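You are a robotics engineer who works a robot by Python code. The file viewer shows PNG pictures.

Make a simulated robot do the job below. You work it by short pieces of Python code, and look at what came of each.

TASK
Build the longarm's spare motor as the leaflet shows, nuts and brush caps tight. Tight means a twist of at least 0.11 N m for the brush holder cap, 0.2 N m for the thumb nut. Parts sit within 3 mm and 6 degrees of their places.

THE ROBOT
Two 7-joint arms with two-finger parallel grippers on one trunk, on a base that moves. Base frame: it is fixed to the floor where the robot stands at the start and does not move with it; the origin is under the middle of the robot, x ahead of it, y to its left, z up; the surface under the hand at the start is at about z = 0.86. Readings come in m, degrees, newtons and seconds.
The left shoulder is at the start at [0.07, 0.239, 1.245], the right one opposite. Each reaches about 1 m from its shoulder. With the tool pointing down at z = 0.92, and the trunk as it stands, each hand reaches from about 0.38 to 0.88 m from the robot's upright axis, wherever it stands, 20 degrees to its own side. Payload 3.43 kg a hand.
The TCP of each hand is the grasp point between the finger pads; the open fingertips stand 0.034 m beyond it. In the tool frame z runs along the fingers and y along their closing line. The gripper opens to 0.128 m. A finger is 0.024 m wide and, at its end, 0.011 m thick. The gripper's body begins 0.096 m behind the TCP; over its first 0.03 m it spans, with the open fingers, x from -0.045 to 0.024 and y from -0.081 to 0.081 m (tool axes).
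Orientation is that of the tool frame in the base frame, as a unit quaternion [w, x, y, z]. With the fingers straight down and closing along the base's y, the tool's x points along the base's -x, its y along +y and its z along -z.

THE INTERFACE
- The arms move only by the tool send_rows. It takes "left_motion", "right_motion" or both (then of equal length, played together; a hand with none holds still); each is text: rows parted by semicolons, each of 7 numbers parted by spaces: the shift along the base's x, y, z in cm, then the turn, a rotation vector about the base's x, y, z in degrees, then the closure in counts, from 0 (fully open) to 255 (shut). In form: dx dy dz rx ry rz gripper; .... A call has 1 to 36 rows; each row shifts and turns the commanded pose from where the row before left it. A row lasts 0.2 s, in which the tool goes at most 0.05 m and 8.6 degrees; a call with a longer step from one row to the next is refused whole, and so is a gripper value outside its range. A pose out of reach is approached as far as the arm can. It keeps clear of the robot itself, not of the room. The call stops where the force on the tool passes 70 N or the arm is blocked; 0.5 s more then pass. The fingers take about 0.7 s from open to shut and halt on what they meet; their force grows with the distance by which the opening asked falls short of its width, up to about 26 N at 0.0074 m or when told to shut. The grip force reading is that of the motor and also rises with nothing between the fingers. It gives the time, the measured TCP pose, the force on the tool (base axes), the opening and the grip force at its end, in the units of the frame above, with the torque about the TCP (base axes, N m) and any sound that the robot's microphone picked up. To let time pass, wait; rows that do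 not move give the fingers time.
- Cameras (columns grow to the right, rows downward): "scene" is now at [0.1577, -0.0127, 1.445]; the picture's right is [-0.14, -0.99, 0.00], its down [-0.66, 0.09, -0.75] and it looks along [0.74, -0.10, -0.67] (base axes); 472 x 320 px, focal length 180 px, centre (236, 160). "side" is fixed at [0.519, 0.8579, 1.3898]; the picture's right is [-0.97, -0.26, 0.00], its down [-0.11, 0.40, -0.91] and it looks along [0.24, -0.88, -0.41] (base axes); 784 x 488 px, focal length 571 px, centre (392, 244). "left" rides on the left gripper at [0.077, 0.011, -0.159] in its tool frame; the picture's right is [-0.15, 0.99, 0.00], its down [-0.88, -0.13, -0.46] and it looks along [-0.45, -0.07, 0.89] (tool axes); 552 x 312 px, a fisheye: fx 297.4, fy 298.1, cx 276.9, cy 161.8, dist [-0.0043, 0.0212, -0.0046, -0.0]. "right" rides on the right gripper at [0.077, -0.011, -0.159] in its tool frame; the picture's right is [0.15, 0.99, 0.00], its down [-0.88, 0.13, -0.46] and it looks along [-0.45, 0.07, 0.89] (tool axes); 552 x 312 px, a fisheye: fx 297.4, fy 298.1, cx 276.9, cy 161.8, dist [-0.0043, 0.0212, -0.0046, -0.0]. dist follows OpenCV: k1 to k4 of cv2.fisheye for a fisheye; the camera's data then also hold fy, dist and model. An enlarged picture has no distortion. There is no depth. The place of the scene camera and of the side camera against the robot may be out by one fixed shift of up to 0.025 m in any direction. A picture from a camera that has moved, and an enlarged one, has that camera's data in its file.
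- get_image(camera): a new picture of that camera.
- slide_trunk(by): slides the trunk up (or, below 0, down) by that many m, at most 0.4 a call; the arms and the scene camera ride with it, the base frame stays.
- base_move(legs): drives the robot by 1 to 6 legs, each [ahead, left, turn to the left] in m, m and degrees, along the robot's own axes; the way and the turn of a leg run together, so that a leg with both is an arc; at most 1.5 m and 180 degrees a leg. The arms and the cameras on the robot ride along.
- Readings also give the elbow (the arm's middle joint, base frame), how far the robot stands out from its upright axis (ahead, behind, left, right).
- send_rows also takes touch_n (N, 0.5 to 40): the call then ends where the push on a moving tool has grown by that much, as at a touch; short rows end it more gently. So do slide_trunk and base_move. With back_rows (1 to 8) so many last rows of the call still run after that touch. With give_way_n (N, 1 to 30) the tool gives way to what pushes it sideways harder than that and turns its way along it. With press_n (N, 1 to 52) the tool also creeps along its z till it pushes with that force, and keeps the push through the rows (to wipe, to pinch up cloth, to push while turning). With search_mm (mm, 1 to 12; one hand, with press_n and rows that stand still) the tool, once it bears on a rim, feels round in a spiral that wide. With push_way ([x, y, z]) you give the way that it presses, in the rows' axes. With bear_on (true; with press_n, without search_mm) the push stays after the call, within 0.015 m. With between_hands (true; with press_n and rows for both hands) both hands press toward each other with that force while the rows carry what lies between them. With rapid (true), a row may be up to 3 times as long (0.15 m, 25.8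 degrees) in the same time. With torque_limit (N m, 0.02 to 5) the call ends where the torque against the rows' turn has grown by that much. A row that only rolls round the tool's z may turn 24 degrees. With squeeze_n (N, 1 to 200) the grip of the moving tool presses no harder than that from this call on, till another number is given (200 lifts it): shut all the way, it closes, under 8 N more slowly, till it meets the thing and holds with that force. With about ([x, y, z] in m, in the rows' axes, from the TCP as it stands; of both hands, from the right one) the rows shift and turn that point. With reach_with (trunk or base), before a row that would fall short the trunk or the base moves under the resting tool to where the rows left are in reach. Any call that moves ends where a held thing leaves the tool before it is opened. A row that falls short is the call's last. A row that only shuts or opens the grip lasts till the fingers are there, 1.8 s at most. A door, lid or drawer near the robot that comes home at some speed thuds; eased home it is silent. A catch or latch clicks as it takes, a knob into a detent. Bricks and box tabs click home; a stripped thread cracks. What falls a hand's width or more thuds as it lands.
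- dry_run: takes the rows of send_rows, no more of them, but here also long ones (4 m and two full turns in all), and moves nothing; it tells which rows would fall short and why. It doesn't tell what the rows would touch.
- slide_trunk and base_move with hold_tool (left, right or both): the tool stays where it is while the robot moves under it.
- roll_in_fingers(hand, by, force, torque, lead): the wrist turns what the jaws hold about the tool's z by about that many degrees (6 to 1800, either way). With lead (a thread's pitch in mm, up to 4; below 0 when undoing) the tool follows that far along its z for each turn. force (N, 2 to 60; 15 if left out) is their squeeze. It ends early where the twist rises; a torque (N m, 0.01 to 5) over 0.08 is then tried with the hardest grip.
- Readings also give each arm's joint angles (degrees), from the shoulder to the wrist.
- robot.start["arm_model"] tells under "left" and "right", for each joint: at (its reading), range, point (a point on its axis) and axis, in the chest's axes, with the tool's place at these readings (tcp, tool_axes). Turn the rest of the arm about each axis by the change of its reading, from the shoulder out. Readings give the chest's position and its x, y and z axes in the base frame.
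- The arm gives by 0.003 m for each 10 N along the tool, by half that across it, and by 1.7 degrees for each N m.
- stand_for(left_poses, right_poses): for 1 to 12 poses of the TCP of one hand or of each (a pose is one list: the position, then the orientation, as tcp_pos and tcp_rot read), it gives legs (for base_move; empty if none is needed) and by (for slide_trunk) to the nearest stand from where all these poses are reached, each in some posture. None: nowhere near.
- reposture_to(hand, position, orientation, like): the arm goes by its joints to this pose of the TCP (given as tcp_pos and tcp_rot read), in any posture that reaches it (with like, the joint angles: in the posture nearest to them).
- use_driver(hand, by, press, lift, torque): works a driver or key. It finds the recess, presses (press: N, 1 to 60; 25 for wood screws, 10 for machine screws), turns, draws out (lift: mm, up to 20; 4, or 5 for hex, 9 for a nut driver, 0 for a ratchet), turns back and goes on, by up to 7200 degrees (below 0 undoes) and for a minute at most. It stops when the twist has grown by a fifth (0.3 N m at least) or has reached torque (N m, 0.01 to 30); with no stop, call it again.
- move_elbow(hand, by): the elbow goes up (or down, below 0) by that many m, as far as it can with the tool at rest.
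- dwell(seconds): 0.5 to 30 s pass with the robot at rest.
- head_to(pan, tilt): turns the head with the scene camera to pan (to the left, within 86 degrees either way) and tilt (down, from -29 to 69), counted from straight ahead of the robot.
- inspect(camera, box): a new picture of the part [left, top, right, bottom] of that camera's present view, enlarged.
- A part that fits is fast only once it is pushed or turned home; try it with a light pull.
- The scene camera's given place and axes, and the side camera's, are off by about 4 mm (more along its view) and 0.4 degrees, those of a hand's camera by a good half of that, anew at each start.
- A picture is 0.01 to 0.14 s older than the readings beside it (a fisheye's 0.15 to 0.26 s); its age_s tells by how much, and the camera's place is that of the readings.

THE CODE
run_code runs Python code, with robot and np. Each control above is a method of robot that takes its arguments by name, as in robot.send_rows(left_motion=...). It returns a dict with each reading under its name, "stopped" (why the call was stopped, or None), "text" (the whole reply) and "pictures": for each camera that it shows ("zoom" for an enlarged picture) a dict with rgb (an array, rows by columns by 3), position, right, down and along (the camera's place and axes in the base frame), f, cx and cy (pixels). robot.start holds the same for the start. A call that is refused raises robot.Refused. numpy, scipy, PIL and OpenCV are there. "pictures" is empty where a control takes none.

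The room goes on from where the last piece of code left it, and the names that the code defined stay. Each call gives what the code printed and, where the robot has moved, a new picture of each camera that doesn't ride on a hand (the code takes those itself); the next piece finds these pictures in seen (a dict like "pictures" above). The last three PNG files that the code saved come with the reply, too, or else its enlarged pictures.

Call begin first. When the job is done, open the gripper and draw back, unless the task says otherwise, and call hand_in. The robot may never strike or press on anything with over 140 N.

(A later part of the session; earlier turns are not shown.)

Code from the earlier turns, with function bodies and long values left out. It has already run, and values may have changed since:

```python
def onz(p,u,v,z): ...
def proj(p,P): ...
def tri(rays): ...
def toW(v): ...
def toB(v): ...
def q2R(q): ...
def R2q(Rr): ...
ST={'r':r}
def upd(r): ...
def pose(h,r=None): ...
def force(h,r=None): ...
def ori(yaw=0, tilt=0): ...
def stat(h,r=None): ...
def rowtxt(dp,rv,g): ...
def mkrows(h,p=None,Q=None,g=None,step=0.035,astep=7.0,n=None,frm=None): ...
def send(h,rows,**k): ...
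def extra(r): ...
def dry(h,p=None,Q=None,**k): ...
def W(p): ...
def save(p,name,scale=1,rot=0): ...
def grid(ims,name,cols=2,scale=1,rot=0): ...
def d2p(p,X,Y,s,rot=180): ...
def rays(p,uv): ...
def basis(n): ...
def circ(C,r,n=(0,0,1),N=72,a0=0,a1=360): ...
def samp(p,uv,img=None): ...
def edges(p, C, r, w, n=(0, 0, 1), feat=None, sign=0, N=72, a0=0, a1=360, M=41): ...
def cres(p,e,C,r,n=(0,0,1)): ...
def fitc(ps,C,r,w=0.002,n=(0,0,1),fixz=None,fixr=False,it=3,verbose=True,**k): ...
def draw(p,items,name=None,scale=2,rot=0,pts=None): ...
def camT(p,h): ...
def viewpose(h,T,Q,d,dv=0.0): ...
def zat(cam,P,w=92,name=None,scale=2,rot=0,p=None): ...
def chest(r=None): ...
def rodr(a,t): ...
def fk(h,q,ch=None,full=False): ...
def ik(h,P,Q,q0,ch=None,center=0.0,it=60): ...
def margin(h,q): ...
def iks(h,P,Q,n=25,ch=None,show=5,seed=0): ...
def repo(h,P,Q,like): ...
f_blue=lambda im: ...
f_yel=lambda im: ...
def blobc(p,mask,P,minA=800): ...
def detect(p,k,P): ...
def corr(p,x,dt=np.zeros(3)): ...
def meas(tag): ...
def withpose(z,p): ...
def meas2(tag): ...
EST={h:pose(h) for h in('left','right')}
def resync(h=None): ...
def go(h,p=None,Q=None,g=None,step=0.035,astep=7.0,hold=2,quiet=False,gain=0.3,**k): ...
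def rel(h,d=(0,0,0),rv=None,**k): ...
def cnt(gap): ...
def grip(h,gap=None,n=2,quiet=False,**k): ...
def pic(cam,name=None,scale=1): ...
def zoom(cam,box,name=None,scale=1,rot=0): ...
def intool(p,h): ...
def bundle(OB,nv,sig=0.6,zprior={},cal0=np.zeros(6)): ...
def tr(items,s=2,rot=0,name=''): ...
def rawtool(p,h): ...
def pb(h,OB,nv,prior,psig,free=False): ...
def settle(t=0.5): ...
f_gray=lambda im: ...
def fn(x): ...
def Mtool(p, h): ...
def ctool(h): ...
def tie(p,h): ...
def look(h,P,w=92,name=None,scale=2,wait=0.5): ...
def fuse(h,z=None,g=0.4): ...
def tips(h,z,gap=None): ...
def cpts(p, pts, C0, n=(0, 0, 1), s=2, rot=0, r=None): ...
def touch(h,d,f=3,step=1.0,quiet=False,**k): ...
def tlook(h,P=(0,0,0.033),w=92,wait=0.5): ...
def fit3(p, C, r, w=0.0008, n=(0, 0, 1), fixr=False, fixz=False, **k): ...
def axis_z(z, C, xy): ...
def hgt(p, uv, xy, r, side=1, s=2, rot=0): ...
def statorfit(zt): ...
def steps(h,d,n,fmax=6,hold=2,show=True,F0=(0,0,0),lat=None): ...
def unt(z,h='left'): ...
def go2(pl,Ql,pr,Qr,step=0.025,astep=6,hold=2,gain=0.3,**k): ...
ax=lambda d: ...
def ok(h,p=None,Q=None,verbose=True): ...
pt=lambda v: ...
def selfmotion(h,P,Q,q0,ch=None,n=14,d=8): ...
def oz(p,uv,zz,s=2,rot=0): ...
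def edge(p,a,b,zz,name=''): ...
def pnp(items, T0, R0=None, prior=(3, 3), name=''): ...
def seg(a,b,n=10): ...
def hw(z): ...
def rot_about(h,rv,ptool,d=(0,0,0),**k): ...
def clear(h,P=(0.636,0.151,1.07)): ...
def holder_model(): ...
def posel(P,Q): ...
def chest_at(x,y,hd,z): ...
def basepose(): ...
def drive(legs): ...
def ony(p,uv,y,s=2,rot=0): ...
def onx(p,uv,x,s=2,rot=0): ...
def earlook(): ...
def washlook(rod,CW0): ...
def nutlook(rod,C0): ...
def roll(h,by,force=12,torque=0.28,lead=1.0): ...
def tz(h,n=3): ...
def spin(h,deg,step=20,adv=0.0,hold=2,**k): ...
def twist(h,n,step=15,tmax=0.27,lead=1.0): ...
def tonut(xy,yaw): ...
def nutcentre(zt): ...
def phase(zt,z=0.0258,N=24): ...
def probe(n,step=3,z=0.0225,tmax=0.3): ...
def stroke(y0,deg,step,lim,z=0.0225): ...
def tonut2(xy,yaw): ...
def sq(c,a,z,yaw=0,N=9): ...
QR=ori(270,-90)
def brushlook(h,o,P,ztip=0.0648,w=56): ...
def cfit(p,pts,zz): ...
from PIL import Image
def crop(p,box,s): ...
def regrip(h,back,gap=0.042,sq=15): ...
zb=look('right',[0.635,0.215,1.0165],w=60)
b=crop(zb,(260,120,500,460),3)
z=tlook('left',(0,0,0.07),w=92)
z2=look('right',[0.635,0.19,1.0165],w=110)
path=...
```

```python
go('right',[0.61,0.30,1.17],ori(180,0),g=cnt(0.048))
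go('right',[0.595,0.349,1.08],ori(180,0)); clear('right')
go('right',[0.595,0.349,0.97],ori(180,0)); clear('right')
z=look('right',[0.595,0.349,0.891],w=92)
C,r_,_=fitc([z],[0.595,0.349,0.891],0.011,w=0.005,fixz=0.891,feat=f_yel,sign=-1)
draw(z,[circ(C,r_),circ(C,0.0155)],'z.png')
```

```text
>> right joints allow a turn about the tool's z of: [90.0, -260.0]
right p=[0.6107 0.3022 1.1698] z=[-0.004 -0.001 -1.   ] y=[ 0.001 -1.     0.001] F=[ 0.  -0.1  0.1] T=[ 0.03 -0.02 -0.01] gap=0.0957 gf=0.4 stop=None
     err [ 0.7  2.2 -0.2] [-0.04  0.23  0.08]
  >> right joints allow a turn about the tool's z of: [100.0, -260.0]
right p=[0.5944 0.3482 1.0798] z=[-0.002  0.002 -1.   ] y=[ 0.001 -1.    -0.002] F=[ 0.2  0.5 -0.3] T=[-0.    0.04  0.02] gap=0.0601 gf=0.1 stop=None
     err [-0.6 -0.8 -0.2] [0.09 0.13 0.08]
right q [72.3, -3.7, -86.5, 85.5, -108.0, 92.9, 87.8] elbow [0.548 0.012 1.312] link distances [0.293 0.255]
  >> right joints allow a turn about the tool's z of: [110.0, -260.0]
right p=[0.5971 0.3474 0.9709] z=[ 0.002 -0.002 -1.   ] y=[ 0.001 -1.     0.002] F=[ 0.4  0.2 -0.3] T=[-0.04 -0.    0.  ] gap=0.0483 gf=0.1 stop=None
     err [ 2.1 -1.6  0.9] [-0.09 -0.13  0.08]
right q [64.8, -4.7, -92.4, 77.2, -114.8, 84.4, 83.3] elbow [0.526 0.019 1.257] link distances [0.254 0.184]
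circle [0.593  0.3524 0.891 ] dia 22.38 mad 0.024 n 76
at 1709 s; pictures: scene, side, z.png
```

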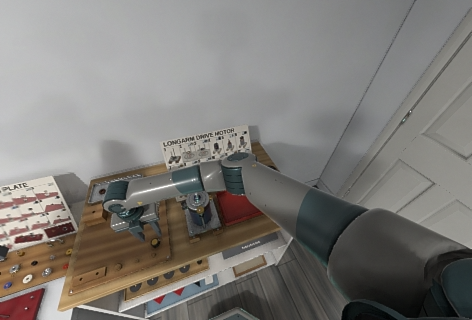

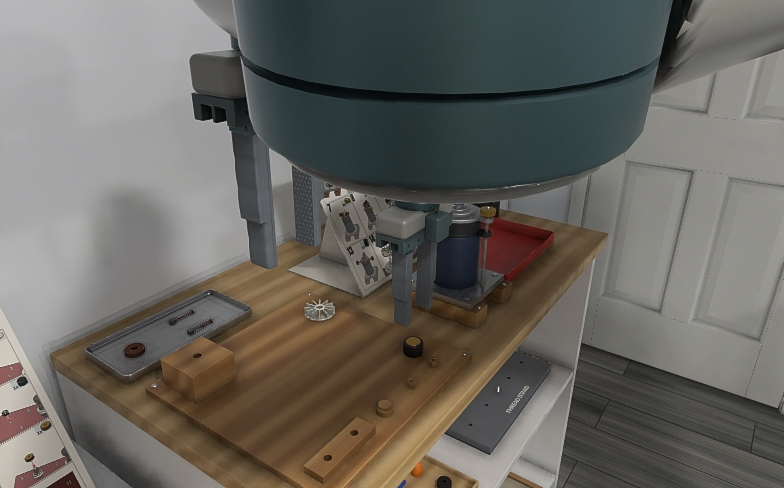

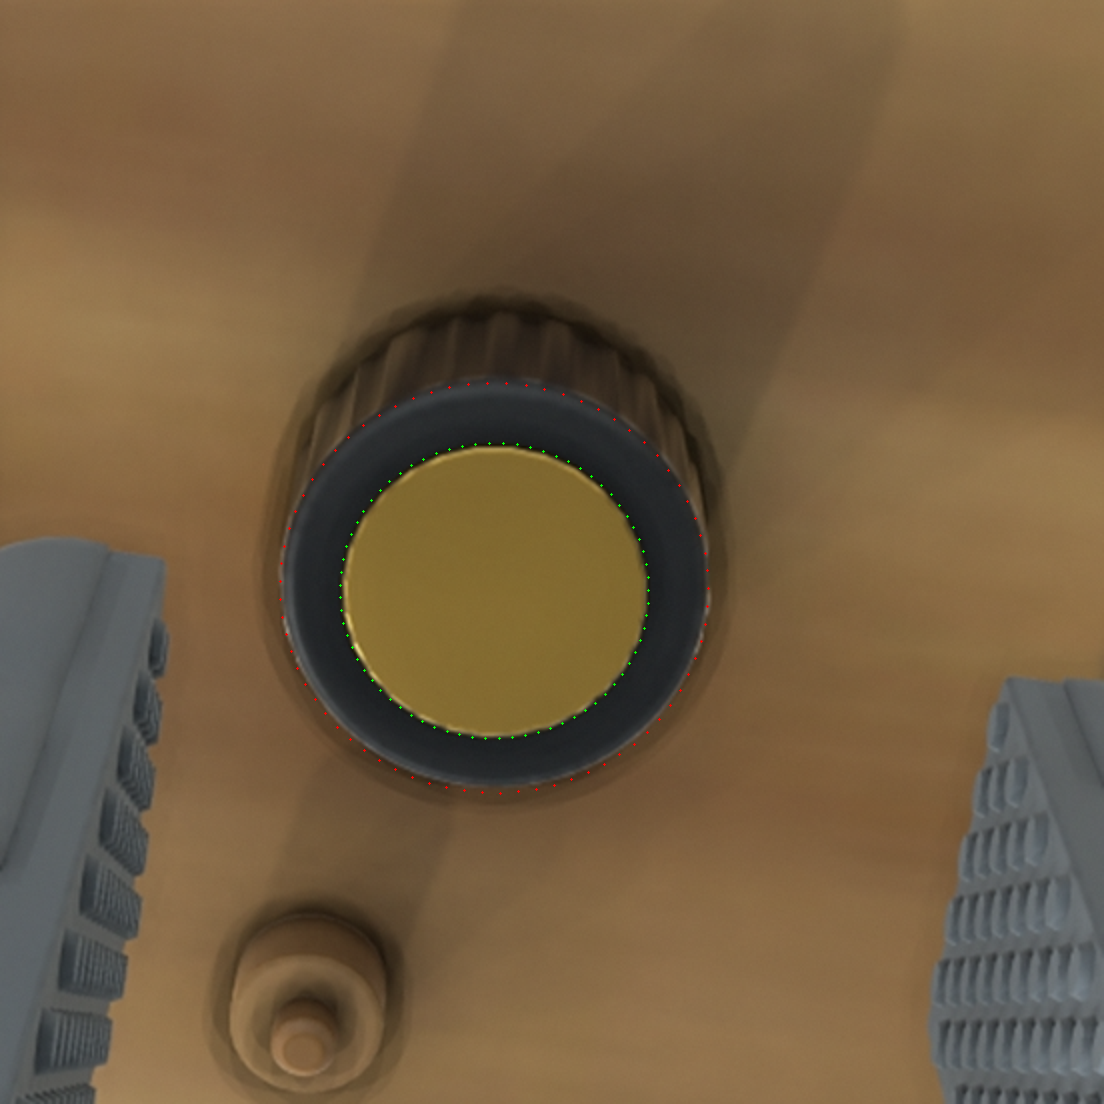

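```python
rel('right',[-3.5,4.5,-40],step=0.012,gain=0); clear('right')
z=tlook('right',(0,0,0.038),w=92)
C,r_,_=fitc([z],[0,0,0.039],0.01114,w=0.004,fixr=True,feat=f_yel,sign=-1)
print(EST['right'][0])
rel('right',[C[0]*1000,-C[1]*1000,(0.9105-EST['right'][0][2])*1000],step=0.006,gain=0); clear('right')
z=tlook('right',(0,0,0.025),w=92)
C,r_,_=fitc([z],[0,0,0.0195],0.01114,w=0.003,fixr=True,feat=f_yel,sign=-1)
print(EST['right'][0])
draw(z,[circ(C,r_),circ([0,0,C[2]],0.0155)],'z.png')
```

```text
>> right joints allow a turn about the tool's z of: [110.0, -260.0]
right p=[0.5923 0.3536 0.9309] z=[ 0.003 -0.004 -1.   ] y=[ 0.001 -1.     0.004] F=[ 0.1 -0.1 -0.8] T=[ 0.02 -0.02  0.02] gap=0.0483 gf=0.0 stop=None
     err [0.2 0.6 0.6] [-0.18 -0.11  0.05]
right q [61.8, -6.4, -94.3, 72.6, -117.0, 81.1, 81.8] elbow [0.513 0.032 1.238] link distances [0.24  0.164]
circle [0.002  0.0028 0.0388] dia 22.28 mad 0.029 n 76
[0.5921 0.353  0.9303]
  >> right joints allow a turn about the tool's z of: [110.0, -250.0]
right p=[0.5939 0.3504 0.9105] z=[ 0.002 -0.002 -1.   ] y=[ 0.001 -1.     0.002] F=[ 0.2 -0.1  0.3] T=[ 0.04 -0.02  0.03] gap=0.0483 gf=0.0 stop=None
     err [-0.3  0.2 -0. ] [-0.07 -0.09  0.05]
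right q [60.4, -6.3, -95.1, 70.4, -117.8, 79.1, 80.3] elbow [0.508 0.031 1.228] link distances [0.236 0.152]
circle [-0.0001 -0.0015  0.0182] dia 22.28 mad 0.039 n 76
[0.5942 0.3502 0.9105]
at 1713 s; pictures: scene, side, z.png
```

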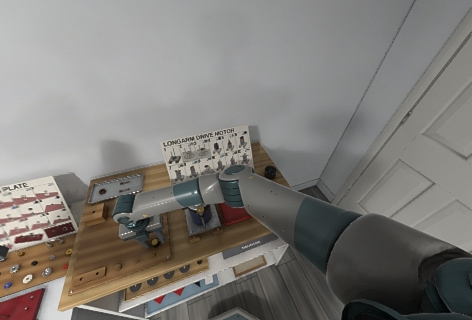

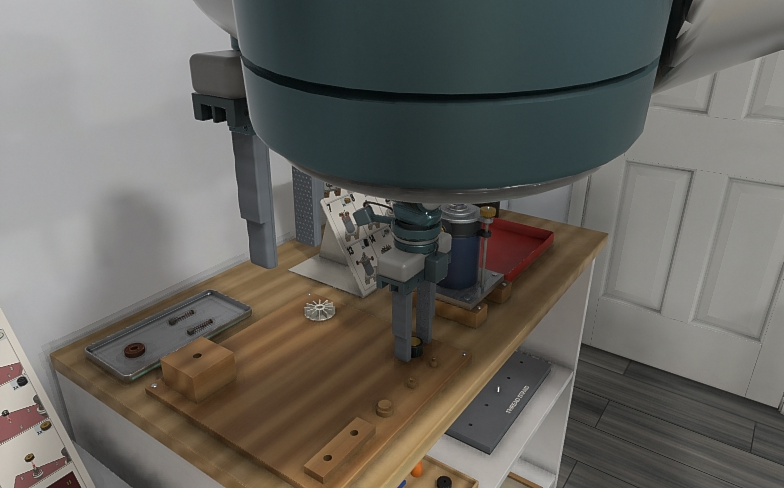

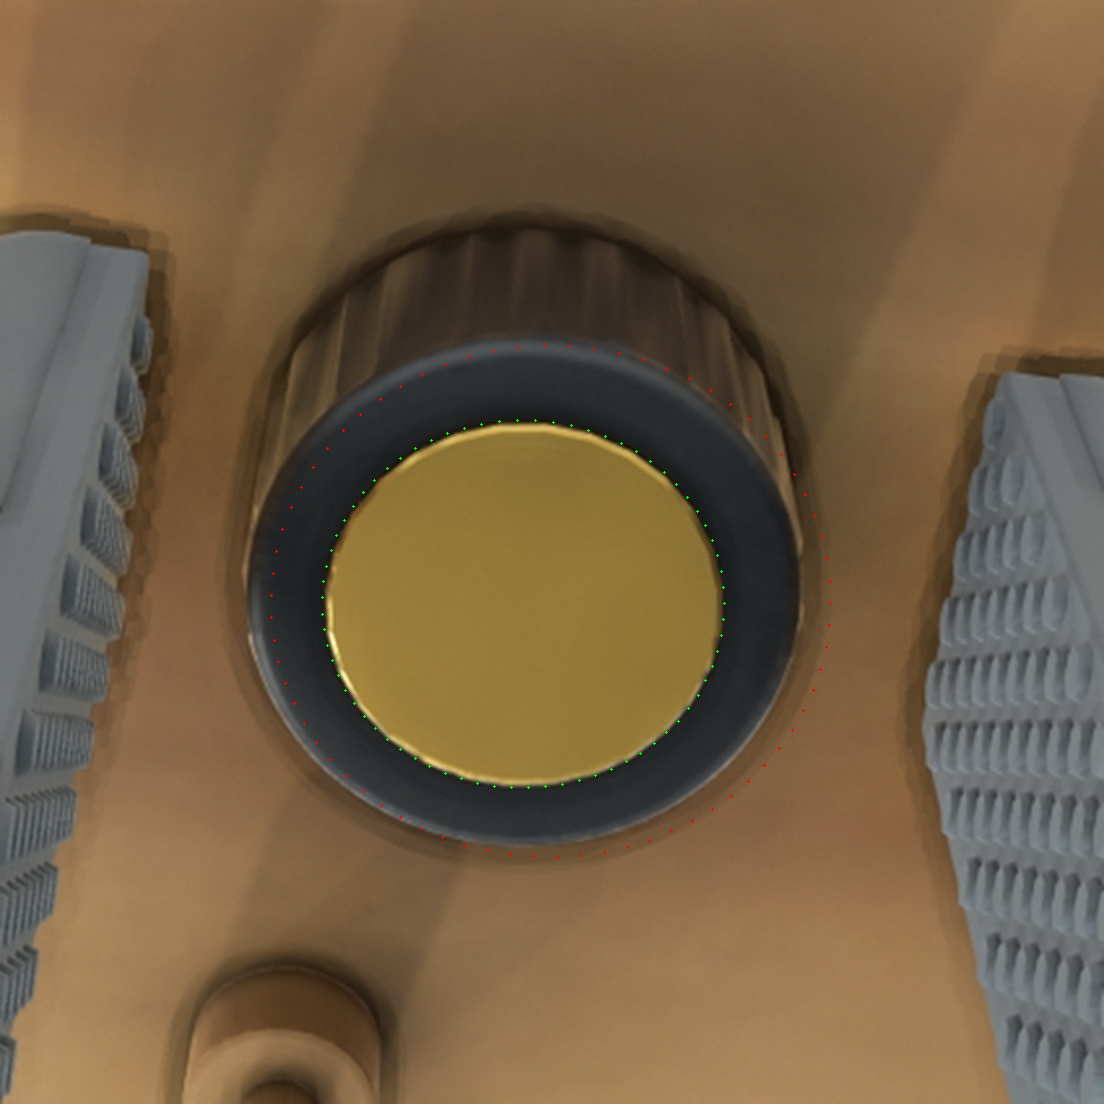

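```python
rel('right',[-0.4,1.3,0.7],gain=0,quiet=True)
z=tlook('right',(0,0,0.025),w=92)
C,r_,_=fitc([z],[0,0,0.0195],0.01114,w=0.003,fixr=True,feat=f_yel,sign=-1)
grip('right',None,n=6,squeeze_n=15)
steps('right',[0,0,5],2,fmax=4)
rel('right',[0,0,30],step=0.01,gain=0)
z=tlook('right',(0,0,0.025),w=92)
C,r_,_=fitc([z],[0,0,0.0195],0.01114,w=0.003,fixr=True,feat=f_yel,sign=-1)
CAPT_R=C
draw(z,[circ(C,r_),circ([0,0,C[2]+0.019],0.0155)],'z.png')
```

```text
circle [-0.0003 -0.0002  0.0191] dia 22.28 mad 0.038 n 76
  >> right joints allow a turn about the tool's z of: [110.0, -250.0]
right p=[0.5938 0.3512 0.9112] z=[-0.     0.002 -1.   ] y=[ 0.003 -1.    -0.002] F=[ 0.1 -0.1  0.2] T=[0.01 0.   0.02] gap=0.0306 gf=13.3 stop=None
0 cmd [593.8 351.5 916.2] meas [592.2 351.9 916.7] F [ 0.1  0.5 -0.1] T [0.02 0.02 0.02]  
1 cmd [593.8 351.5 921.2] meas [593.4 352.3 921.5] F [-0.1 -0.5 -0.1] T [-0.02 -0.01 -0.03]  
  >> right joints allow a turn about the tool's z of: [110.0, -260.0]
right p=[0.5938 0.3512 0.9511] z=[-0.     0.002 -1.   ] y=[ 0.001 -1.    -0.002] F=[-0.2 -0.3  0.2] T=[ 0.01 -0.03  0.02] gap=0.0306 gf=13.4 stop=None
     err [ 0.  -0.3 -0.1] [0.14 0.06 0.05]
circle [-0.0003 -0.0001  0.0188] dia 22.28 mad 0.059 n 76
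at 1719 s; pictures: scene, side, z.png
```

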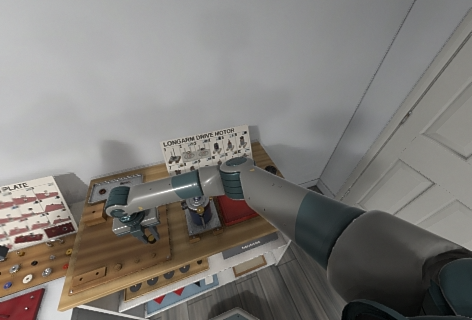

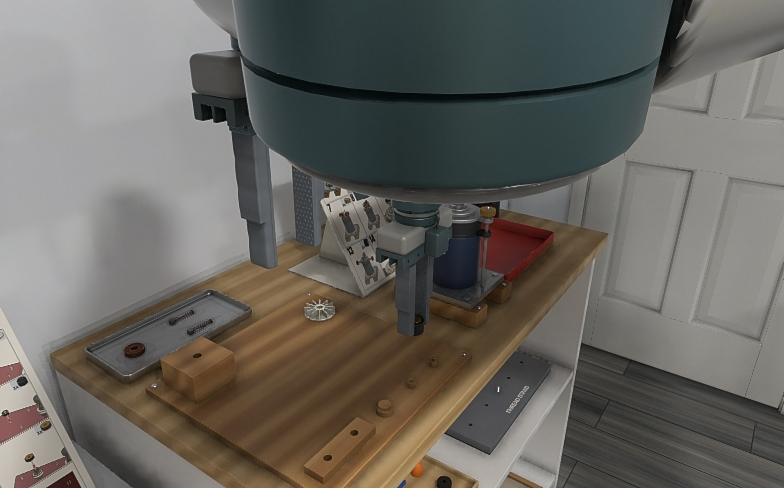

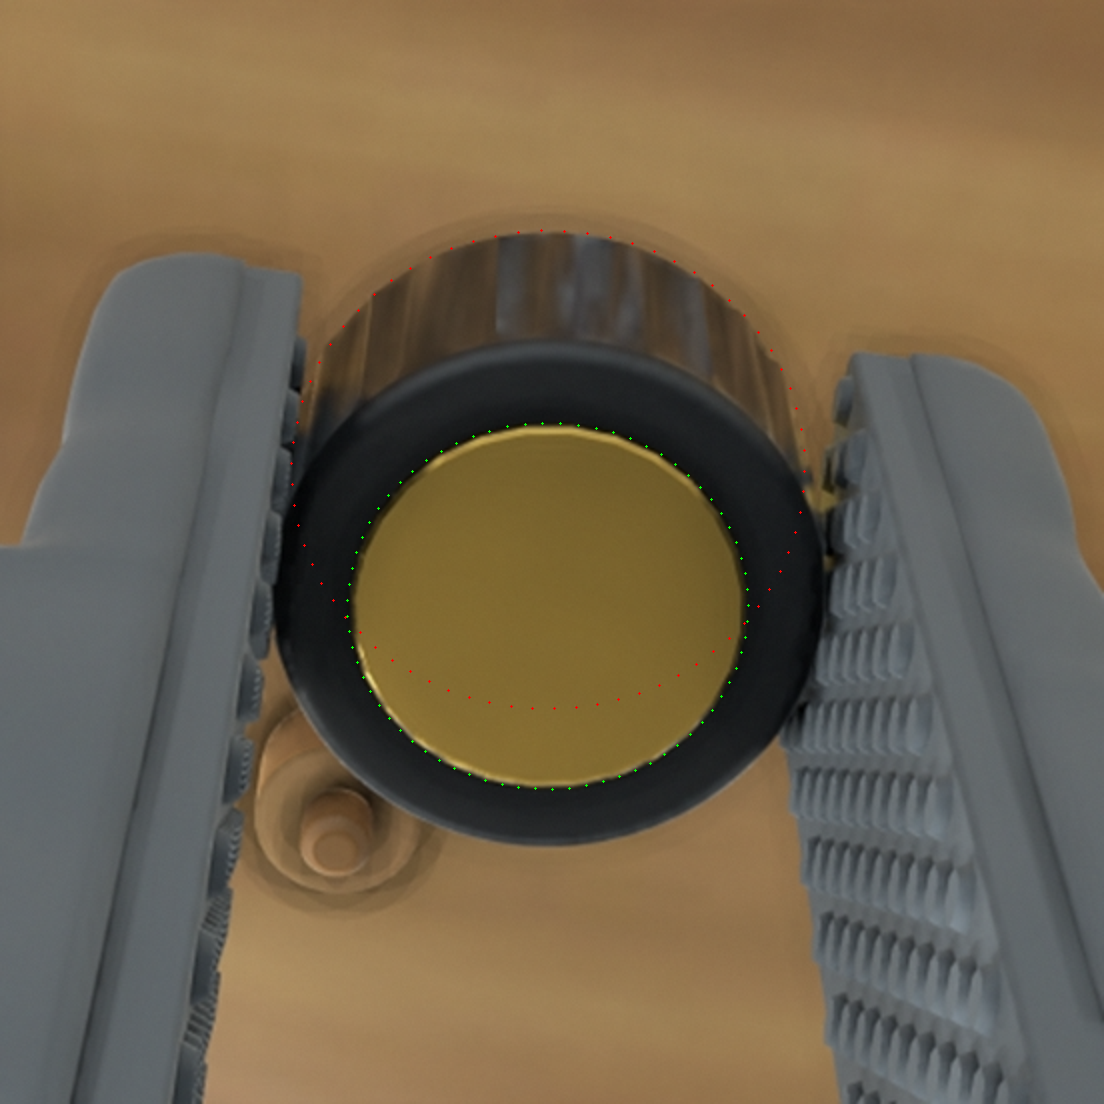

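```python
path=[([0.594,0.35,1.18],ori(180,0)),([0.58,0.10,1.19],ori(200,0)),([0.60,-0.10,1.18],ori(235,0)),([0.62,-0.13,1.14],ori(265,-20)),([0.63,-0.11,1.10],ori(270,-50)),([0.636,-0.058,1.05],ori(270,-80)),([0.636,-0.008,1.0165],QR)]
for P,Q in path:
    if not ok('right',P,Q): print('not ok',P); break
    go('right',P,Q,quiet=True)
stat('right');print(ST['r']['right_joint angles'],ST['r']['right_elbow'])
for P,Q in [([0.60,0.30,1.20],ori(0,-5)),([0.62,0.115,1.15],ori(0,-10))]:
    if not ok('left',P,Q): print('no',P); break
    go('left',P,Q,g=0,quiet=True)
stat('left')
go('right',[0.636,0.020,1.0162],QR,step=0.01)
z=tlook('right',(0,0,0.06),w=70)
z2=look('left',[0.636,0.078,1.0165],w=70)
draw(z,[circ([0,0,0.0774],0.0105)],'z.png');save(z2,'z2.png',2)
```

```text
right p=[0.5911 0.3533 1.1786] z=[ 0.  0. -1.] y=[ 0.003 -1.     0.   ] F=[-0.2 -0.2  1. ] T=[-0.01 -0.   -0.01] gap=0.0306 gf=13.5 stop=None
     err [-2.9  3.3 -1.4] [-0.   -0.    0.19]
right p=[ 0.5997 -0.1034  1.1813] z=[-0.003  0.    -1.   ] y=[ 0.817 -0.576 -0.003] F=[ 0.  -0.  -0.1] T=[0.04 0.05 0.03] gap=0.0306 gf=13.4 stop=None
     err [-0.3 -3.4  1.3] [ 0.02  0.16 -0.2 ]
right p=[ 0.6361 -0.0076  1.0156] z=[-0.001  1.    -0.001] y=[ 1.     0.001 -0.004] F=[ 0.1  0.3 -0.2] T=[-0.05  0.    0.03] gap=0.0306 gf=12.8 stop=None
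[33.1, 42.1, -56.3, 67.0, -25.7, 72.3, -114.3] [0.211, -0.4146, 1.1662]
left p=[0.6199 0.1166 1.1478] z=[-0.175  0.004 -0.985] y=[0.    1.    0.004] F=[ 0.1 -0.4  0.2] T=[-0.    0.01 -0.02] gap=0.1276 gf=0.1 stop=None
  >> right joints allow a turn about the tool's z of: [330.0, -70.0]
right p=[0.636  0.0193 1.0182] z=[0.003 1.    0.001] y=[ 1.    -0.003 -0.006] F=[-0.2  0.  -0.2] T=[-0.02 -0.02 -0.02] gap=0.0306 gf=12.7 stop=None
     err [-0.  -0.7  2. ] [ 0.05  0.36 -0.15]
at 1740 s; pictures: scene, side, z.png, z2.png
```

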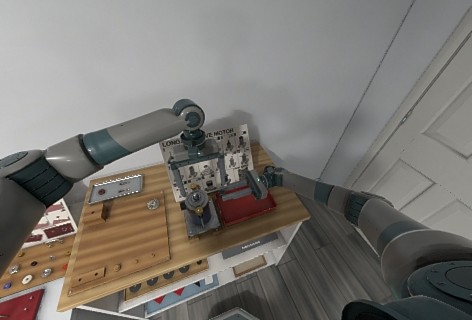

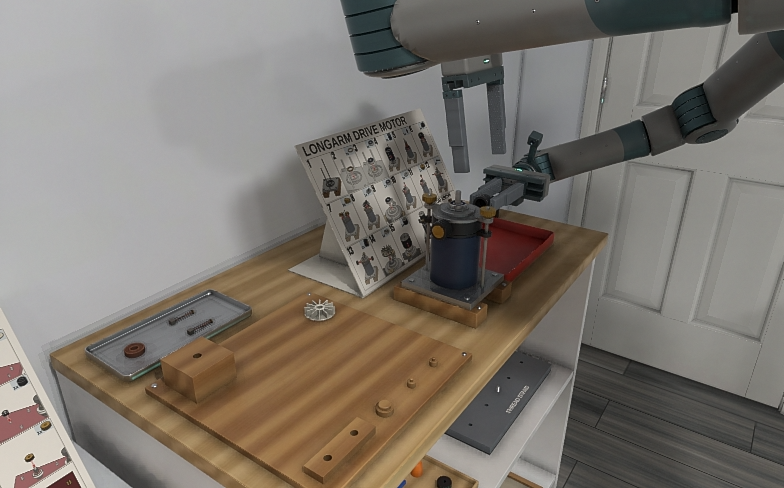

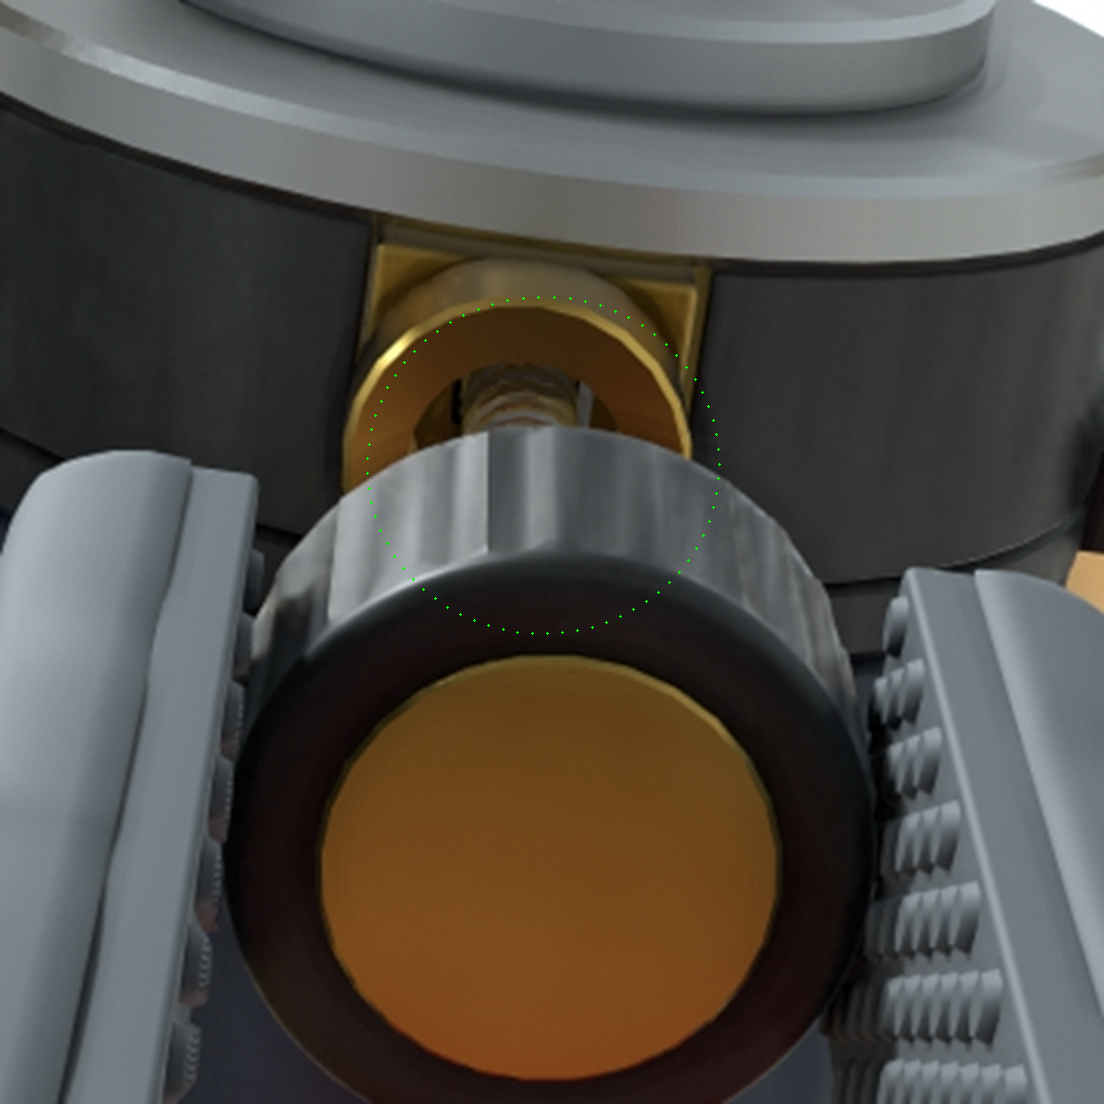

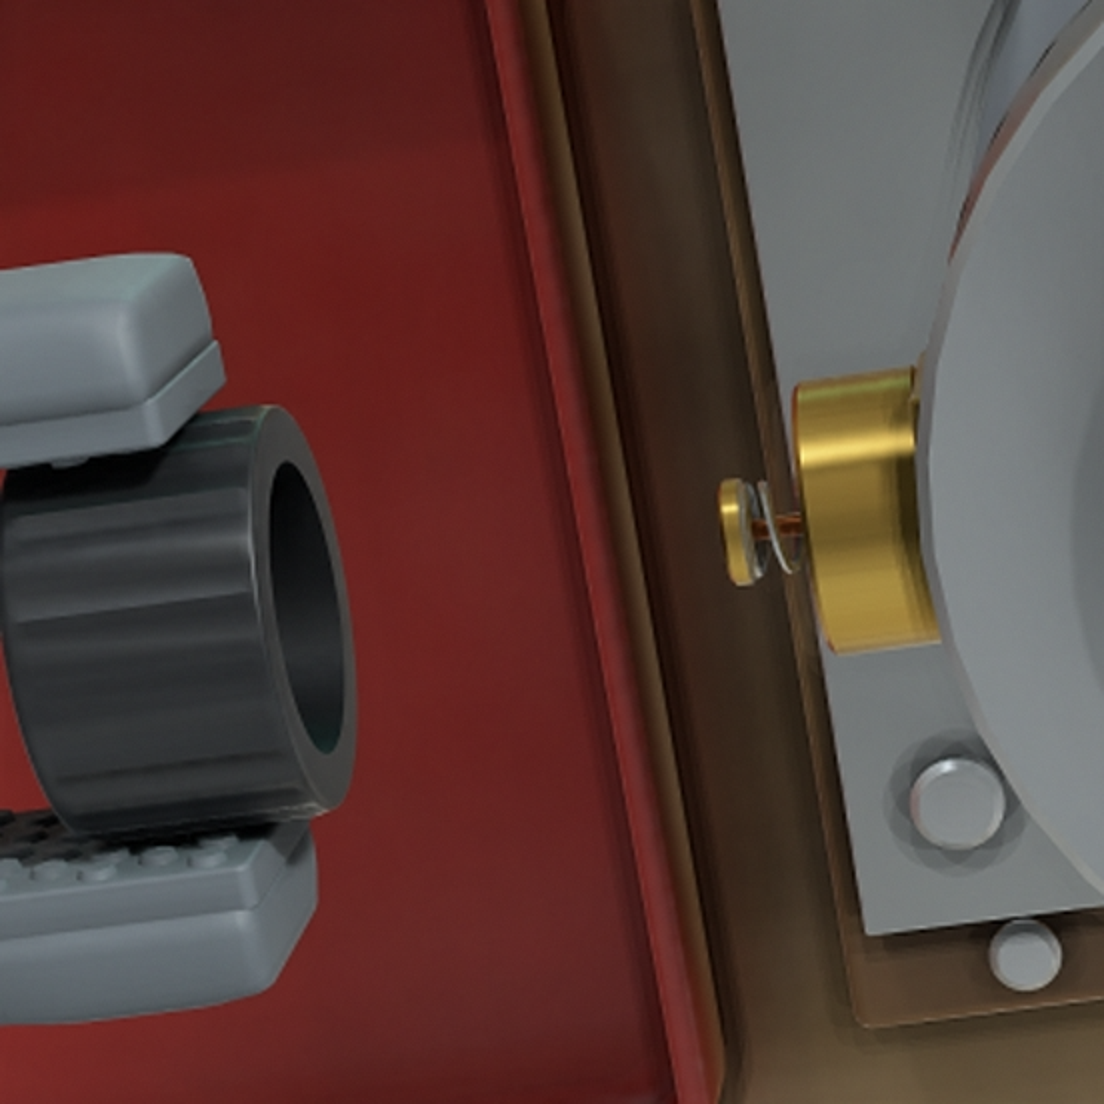

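```python
c1=np.mean([oz(z2,uv,1.0165) for uv in [(272,406),(335,811)]],0); n1=np.mean([oz(z2,uv,1.0165) for uv in [(798,383),(840,655)]],0)
print(c1.round(4),n1.round(4),(n1-c1).round(4))
zz=0.038+n1[1]-c1[1]
print(zz,cfit(z,[(343,455),(360,385),(410,332),(470,305),(530,300),(600,315),(655,360),(690,430)],zz),EST['right'][0])
rel('right',[-1.4,25,-0.4],step=0.008,gain=0)
res=steps('right',[0,3.3,0],3,fmax=2)
z=tlook('right',(0,0,0.045),w=70)
z2=look('left',[0.636,0.087,1.0165],w=60)
draw(z,[circ([0,0,0.042],0.0105),circ([0,0,0.051],0.0105)],'z.png');save(z2,'z2.png',2)
```

```text
[0.6377 0.0574 1.0165] [0.636  0.0974 1.0165] [-0.0017  0.0401  0.    ]
0.07806053467553473 (array([-0.0005, -0.0015]), np.float64(0.0212)) [0.636  0.0198 1.0168]
  >> right joints allow a turn about the tool's z of: [330.0, -70.0]
right p=[0.6353 0.0454 1.0171] z=[0.003 1.    0.001] y=[ 1.    -0.003 -0.006] F=[-0.1 -0.1 -0.1] T=[ 0.04 -0.01 -0.01] gap=0.0306 gf=13.3 stop=None
     err [0.7 0.6 0.7] [ 0.04  0.25 -0.1 ]
0 cmd [ 634.6   48.1 1016.4] meas [ 634.3   49.4 1016.5] F [ 0.2 -0.3 -0.1] T [ 0.01 -0.01  0.01]  
1 cmd [ 634.6   51.4 1016.4] meas [ 634.7   52.2 1017.3] F [-0.2  0.1 -0.3] T [-0.02  0.02  0.  ]  
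2 cmd [ 634.6   54.7 1016.4] meas [ 634.6   55.5 1018.6] F [-0.   0.2 -0.1] T [ 0.02 -0.02  0.02]
at 1746 s; pictures: scene, side, z.png, z2.png
```

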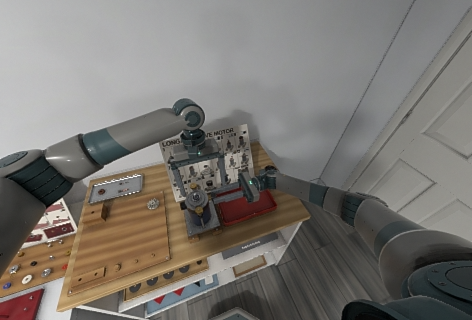

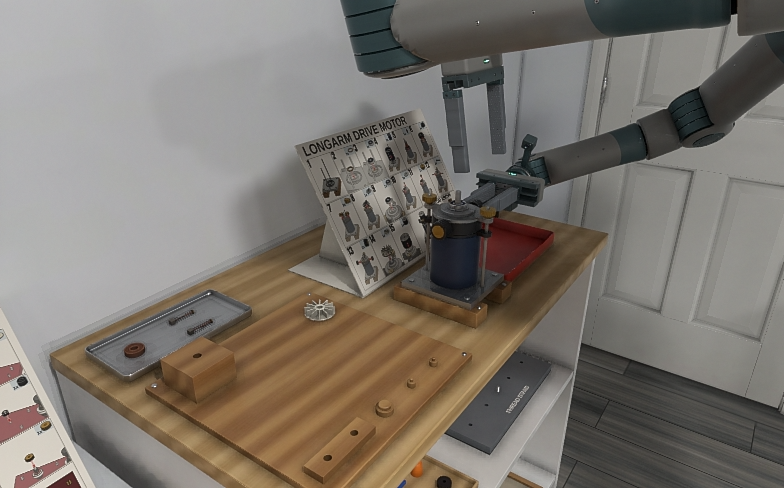

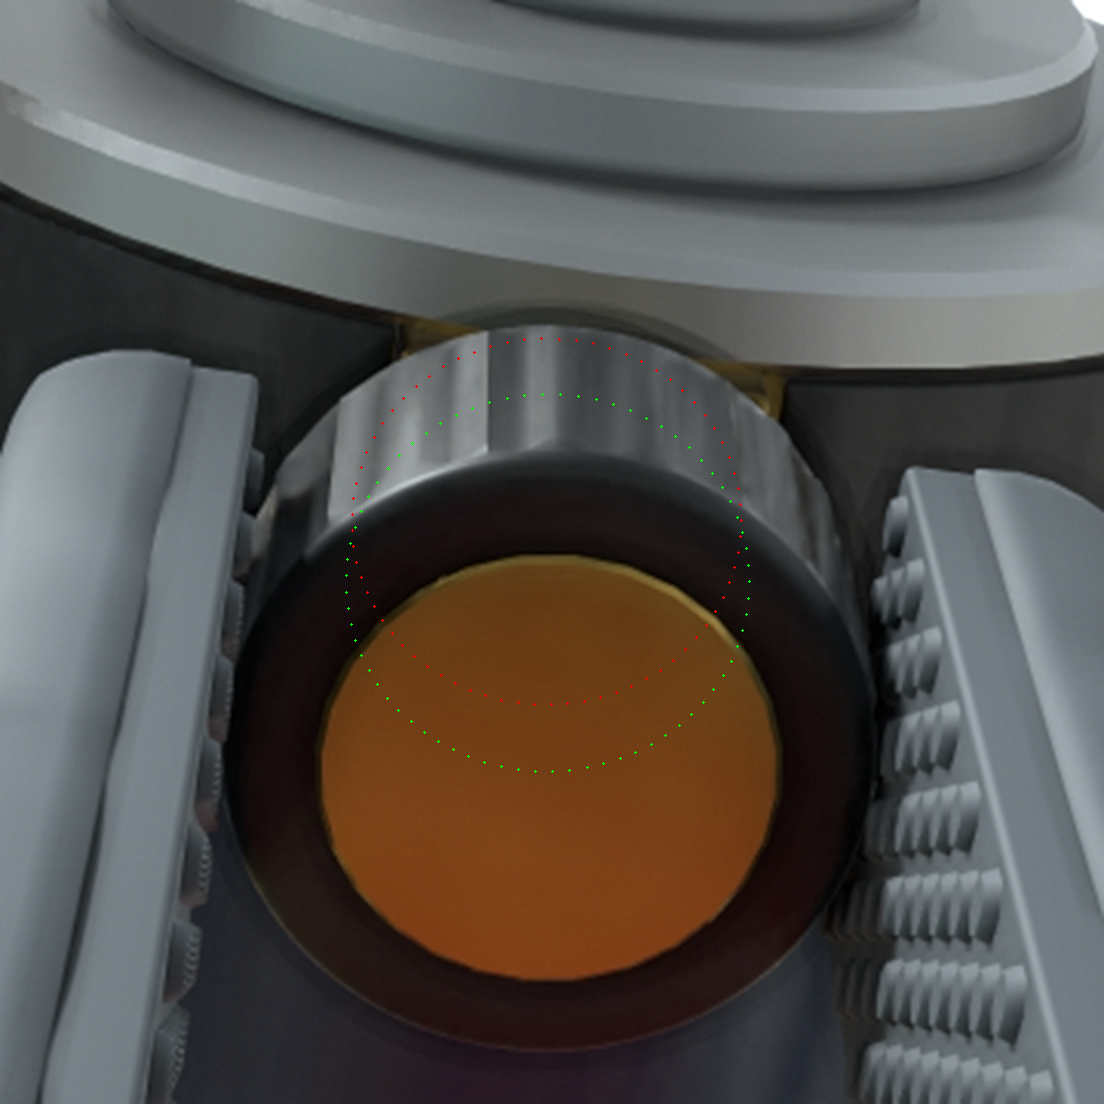

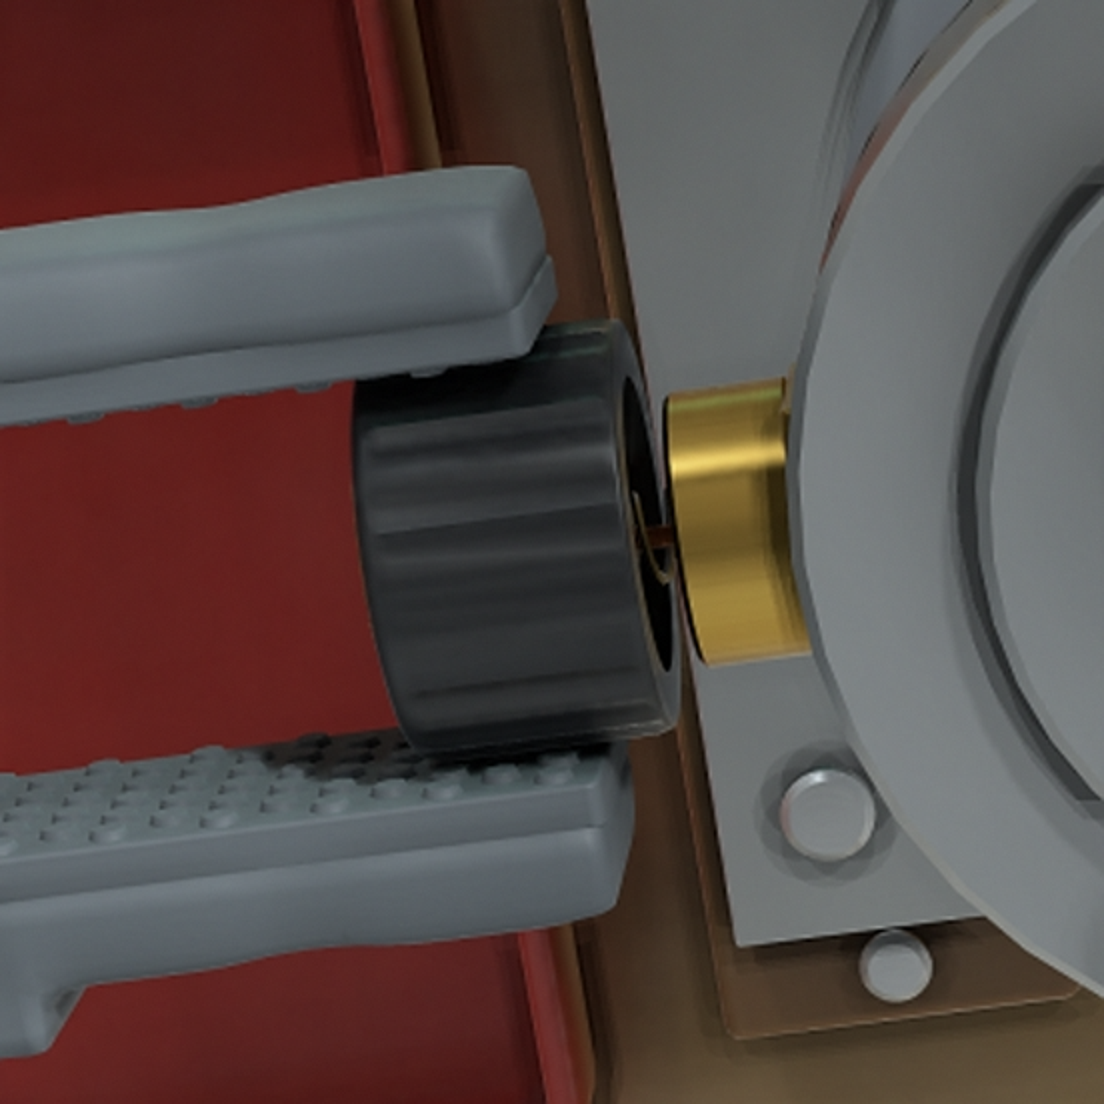

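```python
rel('right',[0.8,1,-0.7],gain=0,quiet=True)
res=steps('right',[0,1,0],11,fmax=3.2)
z2=look('left',[0.636,0.087,1.0165],w=60)
save(z2,'z2.png',2)
```

```text
0 cmd [ 635.4   56.7 1015.7] meas [ 635.1   58.  1016.1] F [-0.3  0.2 -0.2] T [0.02 0.02 0.  ]  
1 cmd [ 635.4   57.7 1015.7] meas [ 634.4   58.9 1016.5] F [ 0.3  0.1 -0.2] T [ 0.05  0.02 -0.03]  
2 cmd [ 635.4   58.7 1015.7] meas [ 634.5   59.4 1015.5] F [ 0.   0.1 -0.2] T [ 0.   -0.04  0.03]  
3 cmd [ 635.4   59.7 1015.7] meas [ 634.9   59.9 1015.9] F [-0.1 -0.   0. ] T [0.03 0.   0.01]  
4 cmd [ 635.4   60.7 1015.7] meas [ 635.4   61.5 1014.7] F [ 0.2  0.1 -0.4] T [ 0.03 -0.03  0.  ]  
5 cmd [ 635.4   61.7 1015.7] meas [ 634.8   62.4 1015.9] F [ 0.3 -0.4  0.7] T [ 0.02 -0.02 -0.02]  
6 cmd [ 635.4   62.7 1015.7] meas [ 636.6   62.3 1015.8] F [ 1.4 -0.   1.6] T [ 0.06  0.   -0.06]  
7 cmd [ 635.4   63.7 1015.7] meas [ 636.5   62.5 1015.8] F [ 2.1 -1.1  0.6] T [ 0.03  0.01 -0.12]  
8 cmd [ 635.4   64.7 1015.7] meas [ 635.    63.5 1016. ] F [ 2.8 -2.3  1.1] T [ 0.01  0.   -0.08]  
9 cmd [ 635.4   65.7 1015.7] meas [ 635.1   63.5 1016. ] F [ 1.1 -4.6  1.4] T [ 0.01 -0.03 -0.02]
at 1754 s; pictures: scene, side, z2.png
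```

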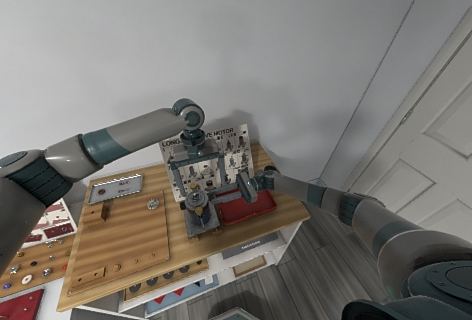

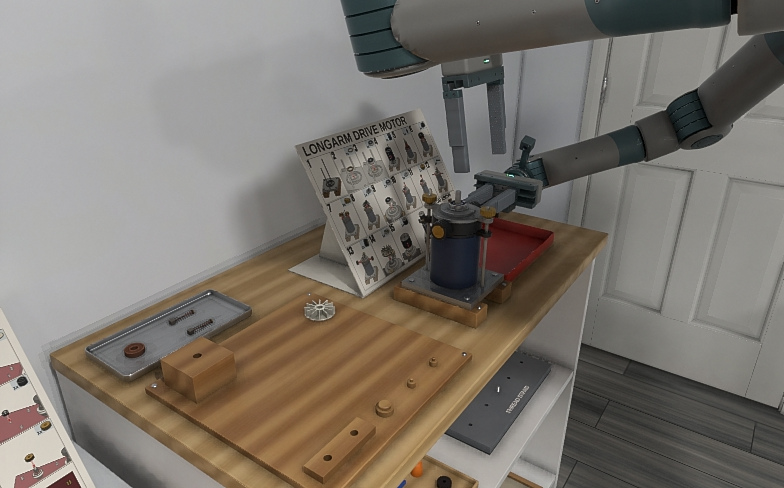

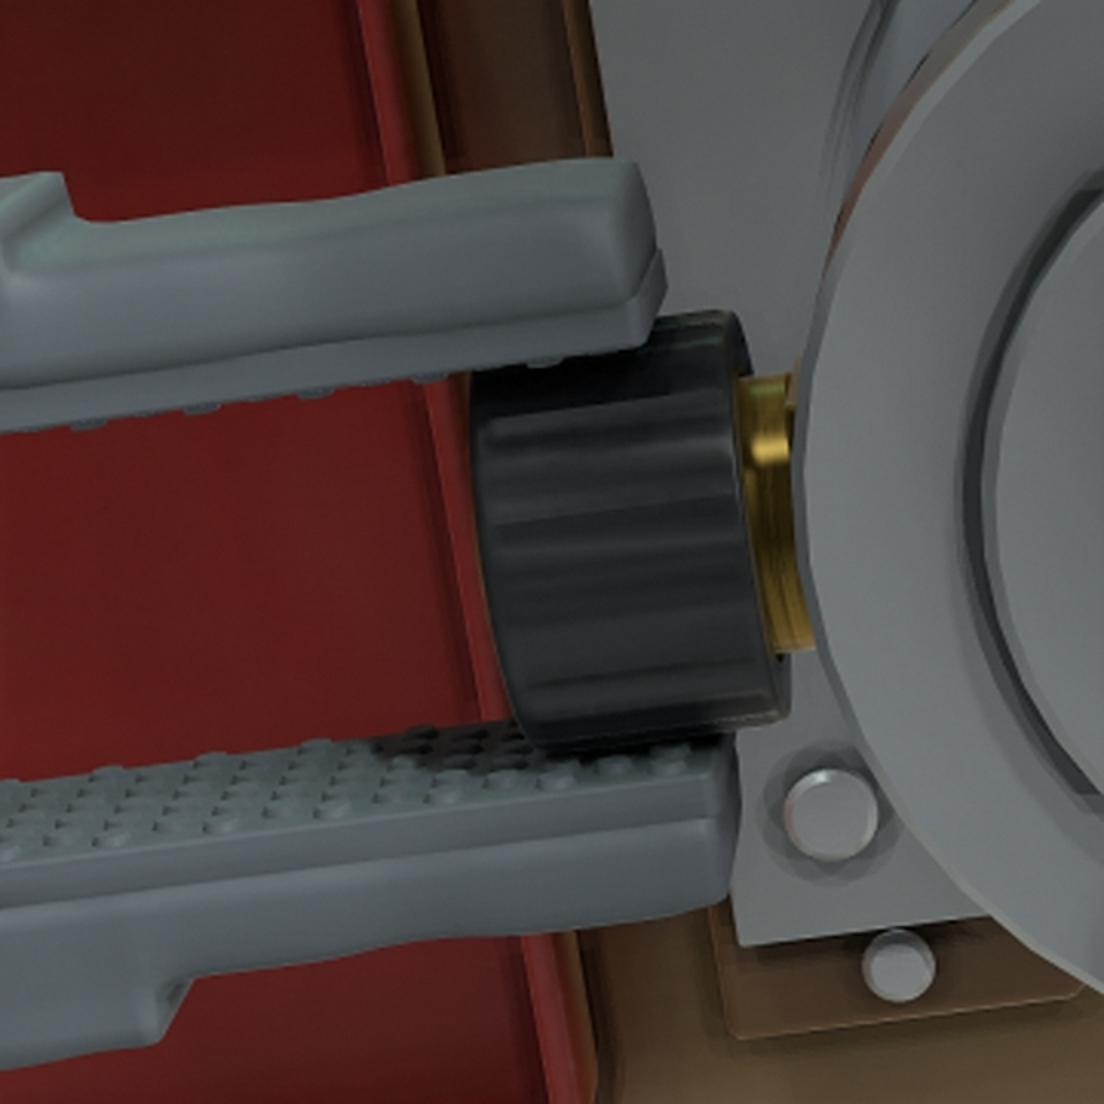

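```python
res=steps('right',[0.3,0,0.3],1,fmax=8,hold=3)
za=look('left',[0.636,0.087,1.0165],w=60)
twist('right',9,step=20,tmax=0.10,lead=1.8)
zb=look('left',[0.636,0.087,1.0165],w=60)
a=crop(za,(300,120,480,420),3); b=crop(zb,(300,120,480,420),3)
Image.fromarray(np.hstack([a,b])).save('z2.png')
print(ST['r']['right_joint angles'],ST['r']['right_elbow'])
```

```text
0 cmd [ 635.7   65.7 1016. ] meas [ 635.2   63.6 1016. ] F [ 1.5 -5.5  1.6] T [ 0.01 -0.01 -0.03]  
20 twist 0.030 F [ 2.  -4.4 -0.5] gap 0.0306 j7 -94.9  
40 twist 0.018 F [ 1.1 -5.2  1.6] gap 0.0306 j7 -78.1  
60 twist 0.033 F [ 1.9 -2.7 -1.2] gap 0.0306 j7 -60.4  
80 twist 0.034 F [ 1.8 -3.4 -0.1] gap 0.0306 j7 -42.7  
100 twist 0.018 F [ 1.9 -3.6 -0.7] gap 0.0306 j7 -26.1  
120 twist 0.022 F [ 2.1 -3.9 -0.2] gap 0.0306 j7 -8.6  
140 twist 0.012 F [ 1.5 -3.3 -0.9] gap 0.0306 j7 7.8  
160 twist 0.017 F [ 2.2 -2.6 -0.7] gap 0.0306 j7 25.3  
180 twist 0.024 F [ 1.4 -4.5  0.6] gap 0.0306 j7 43.0  
[55.1, 42.0, -100.6, 73.7, 9.0, 58.9, 43.0] [0.2818, -0.4381, 1.2378]
at 1772 s; pictures: scene, side, z2.png
```

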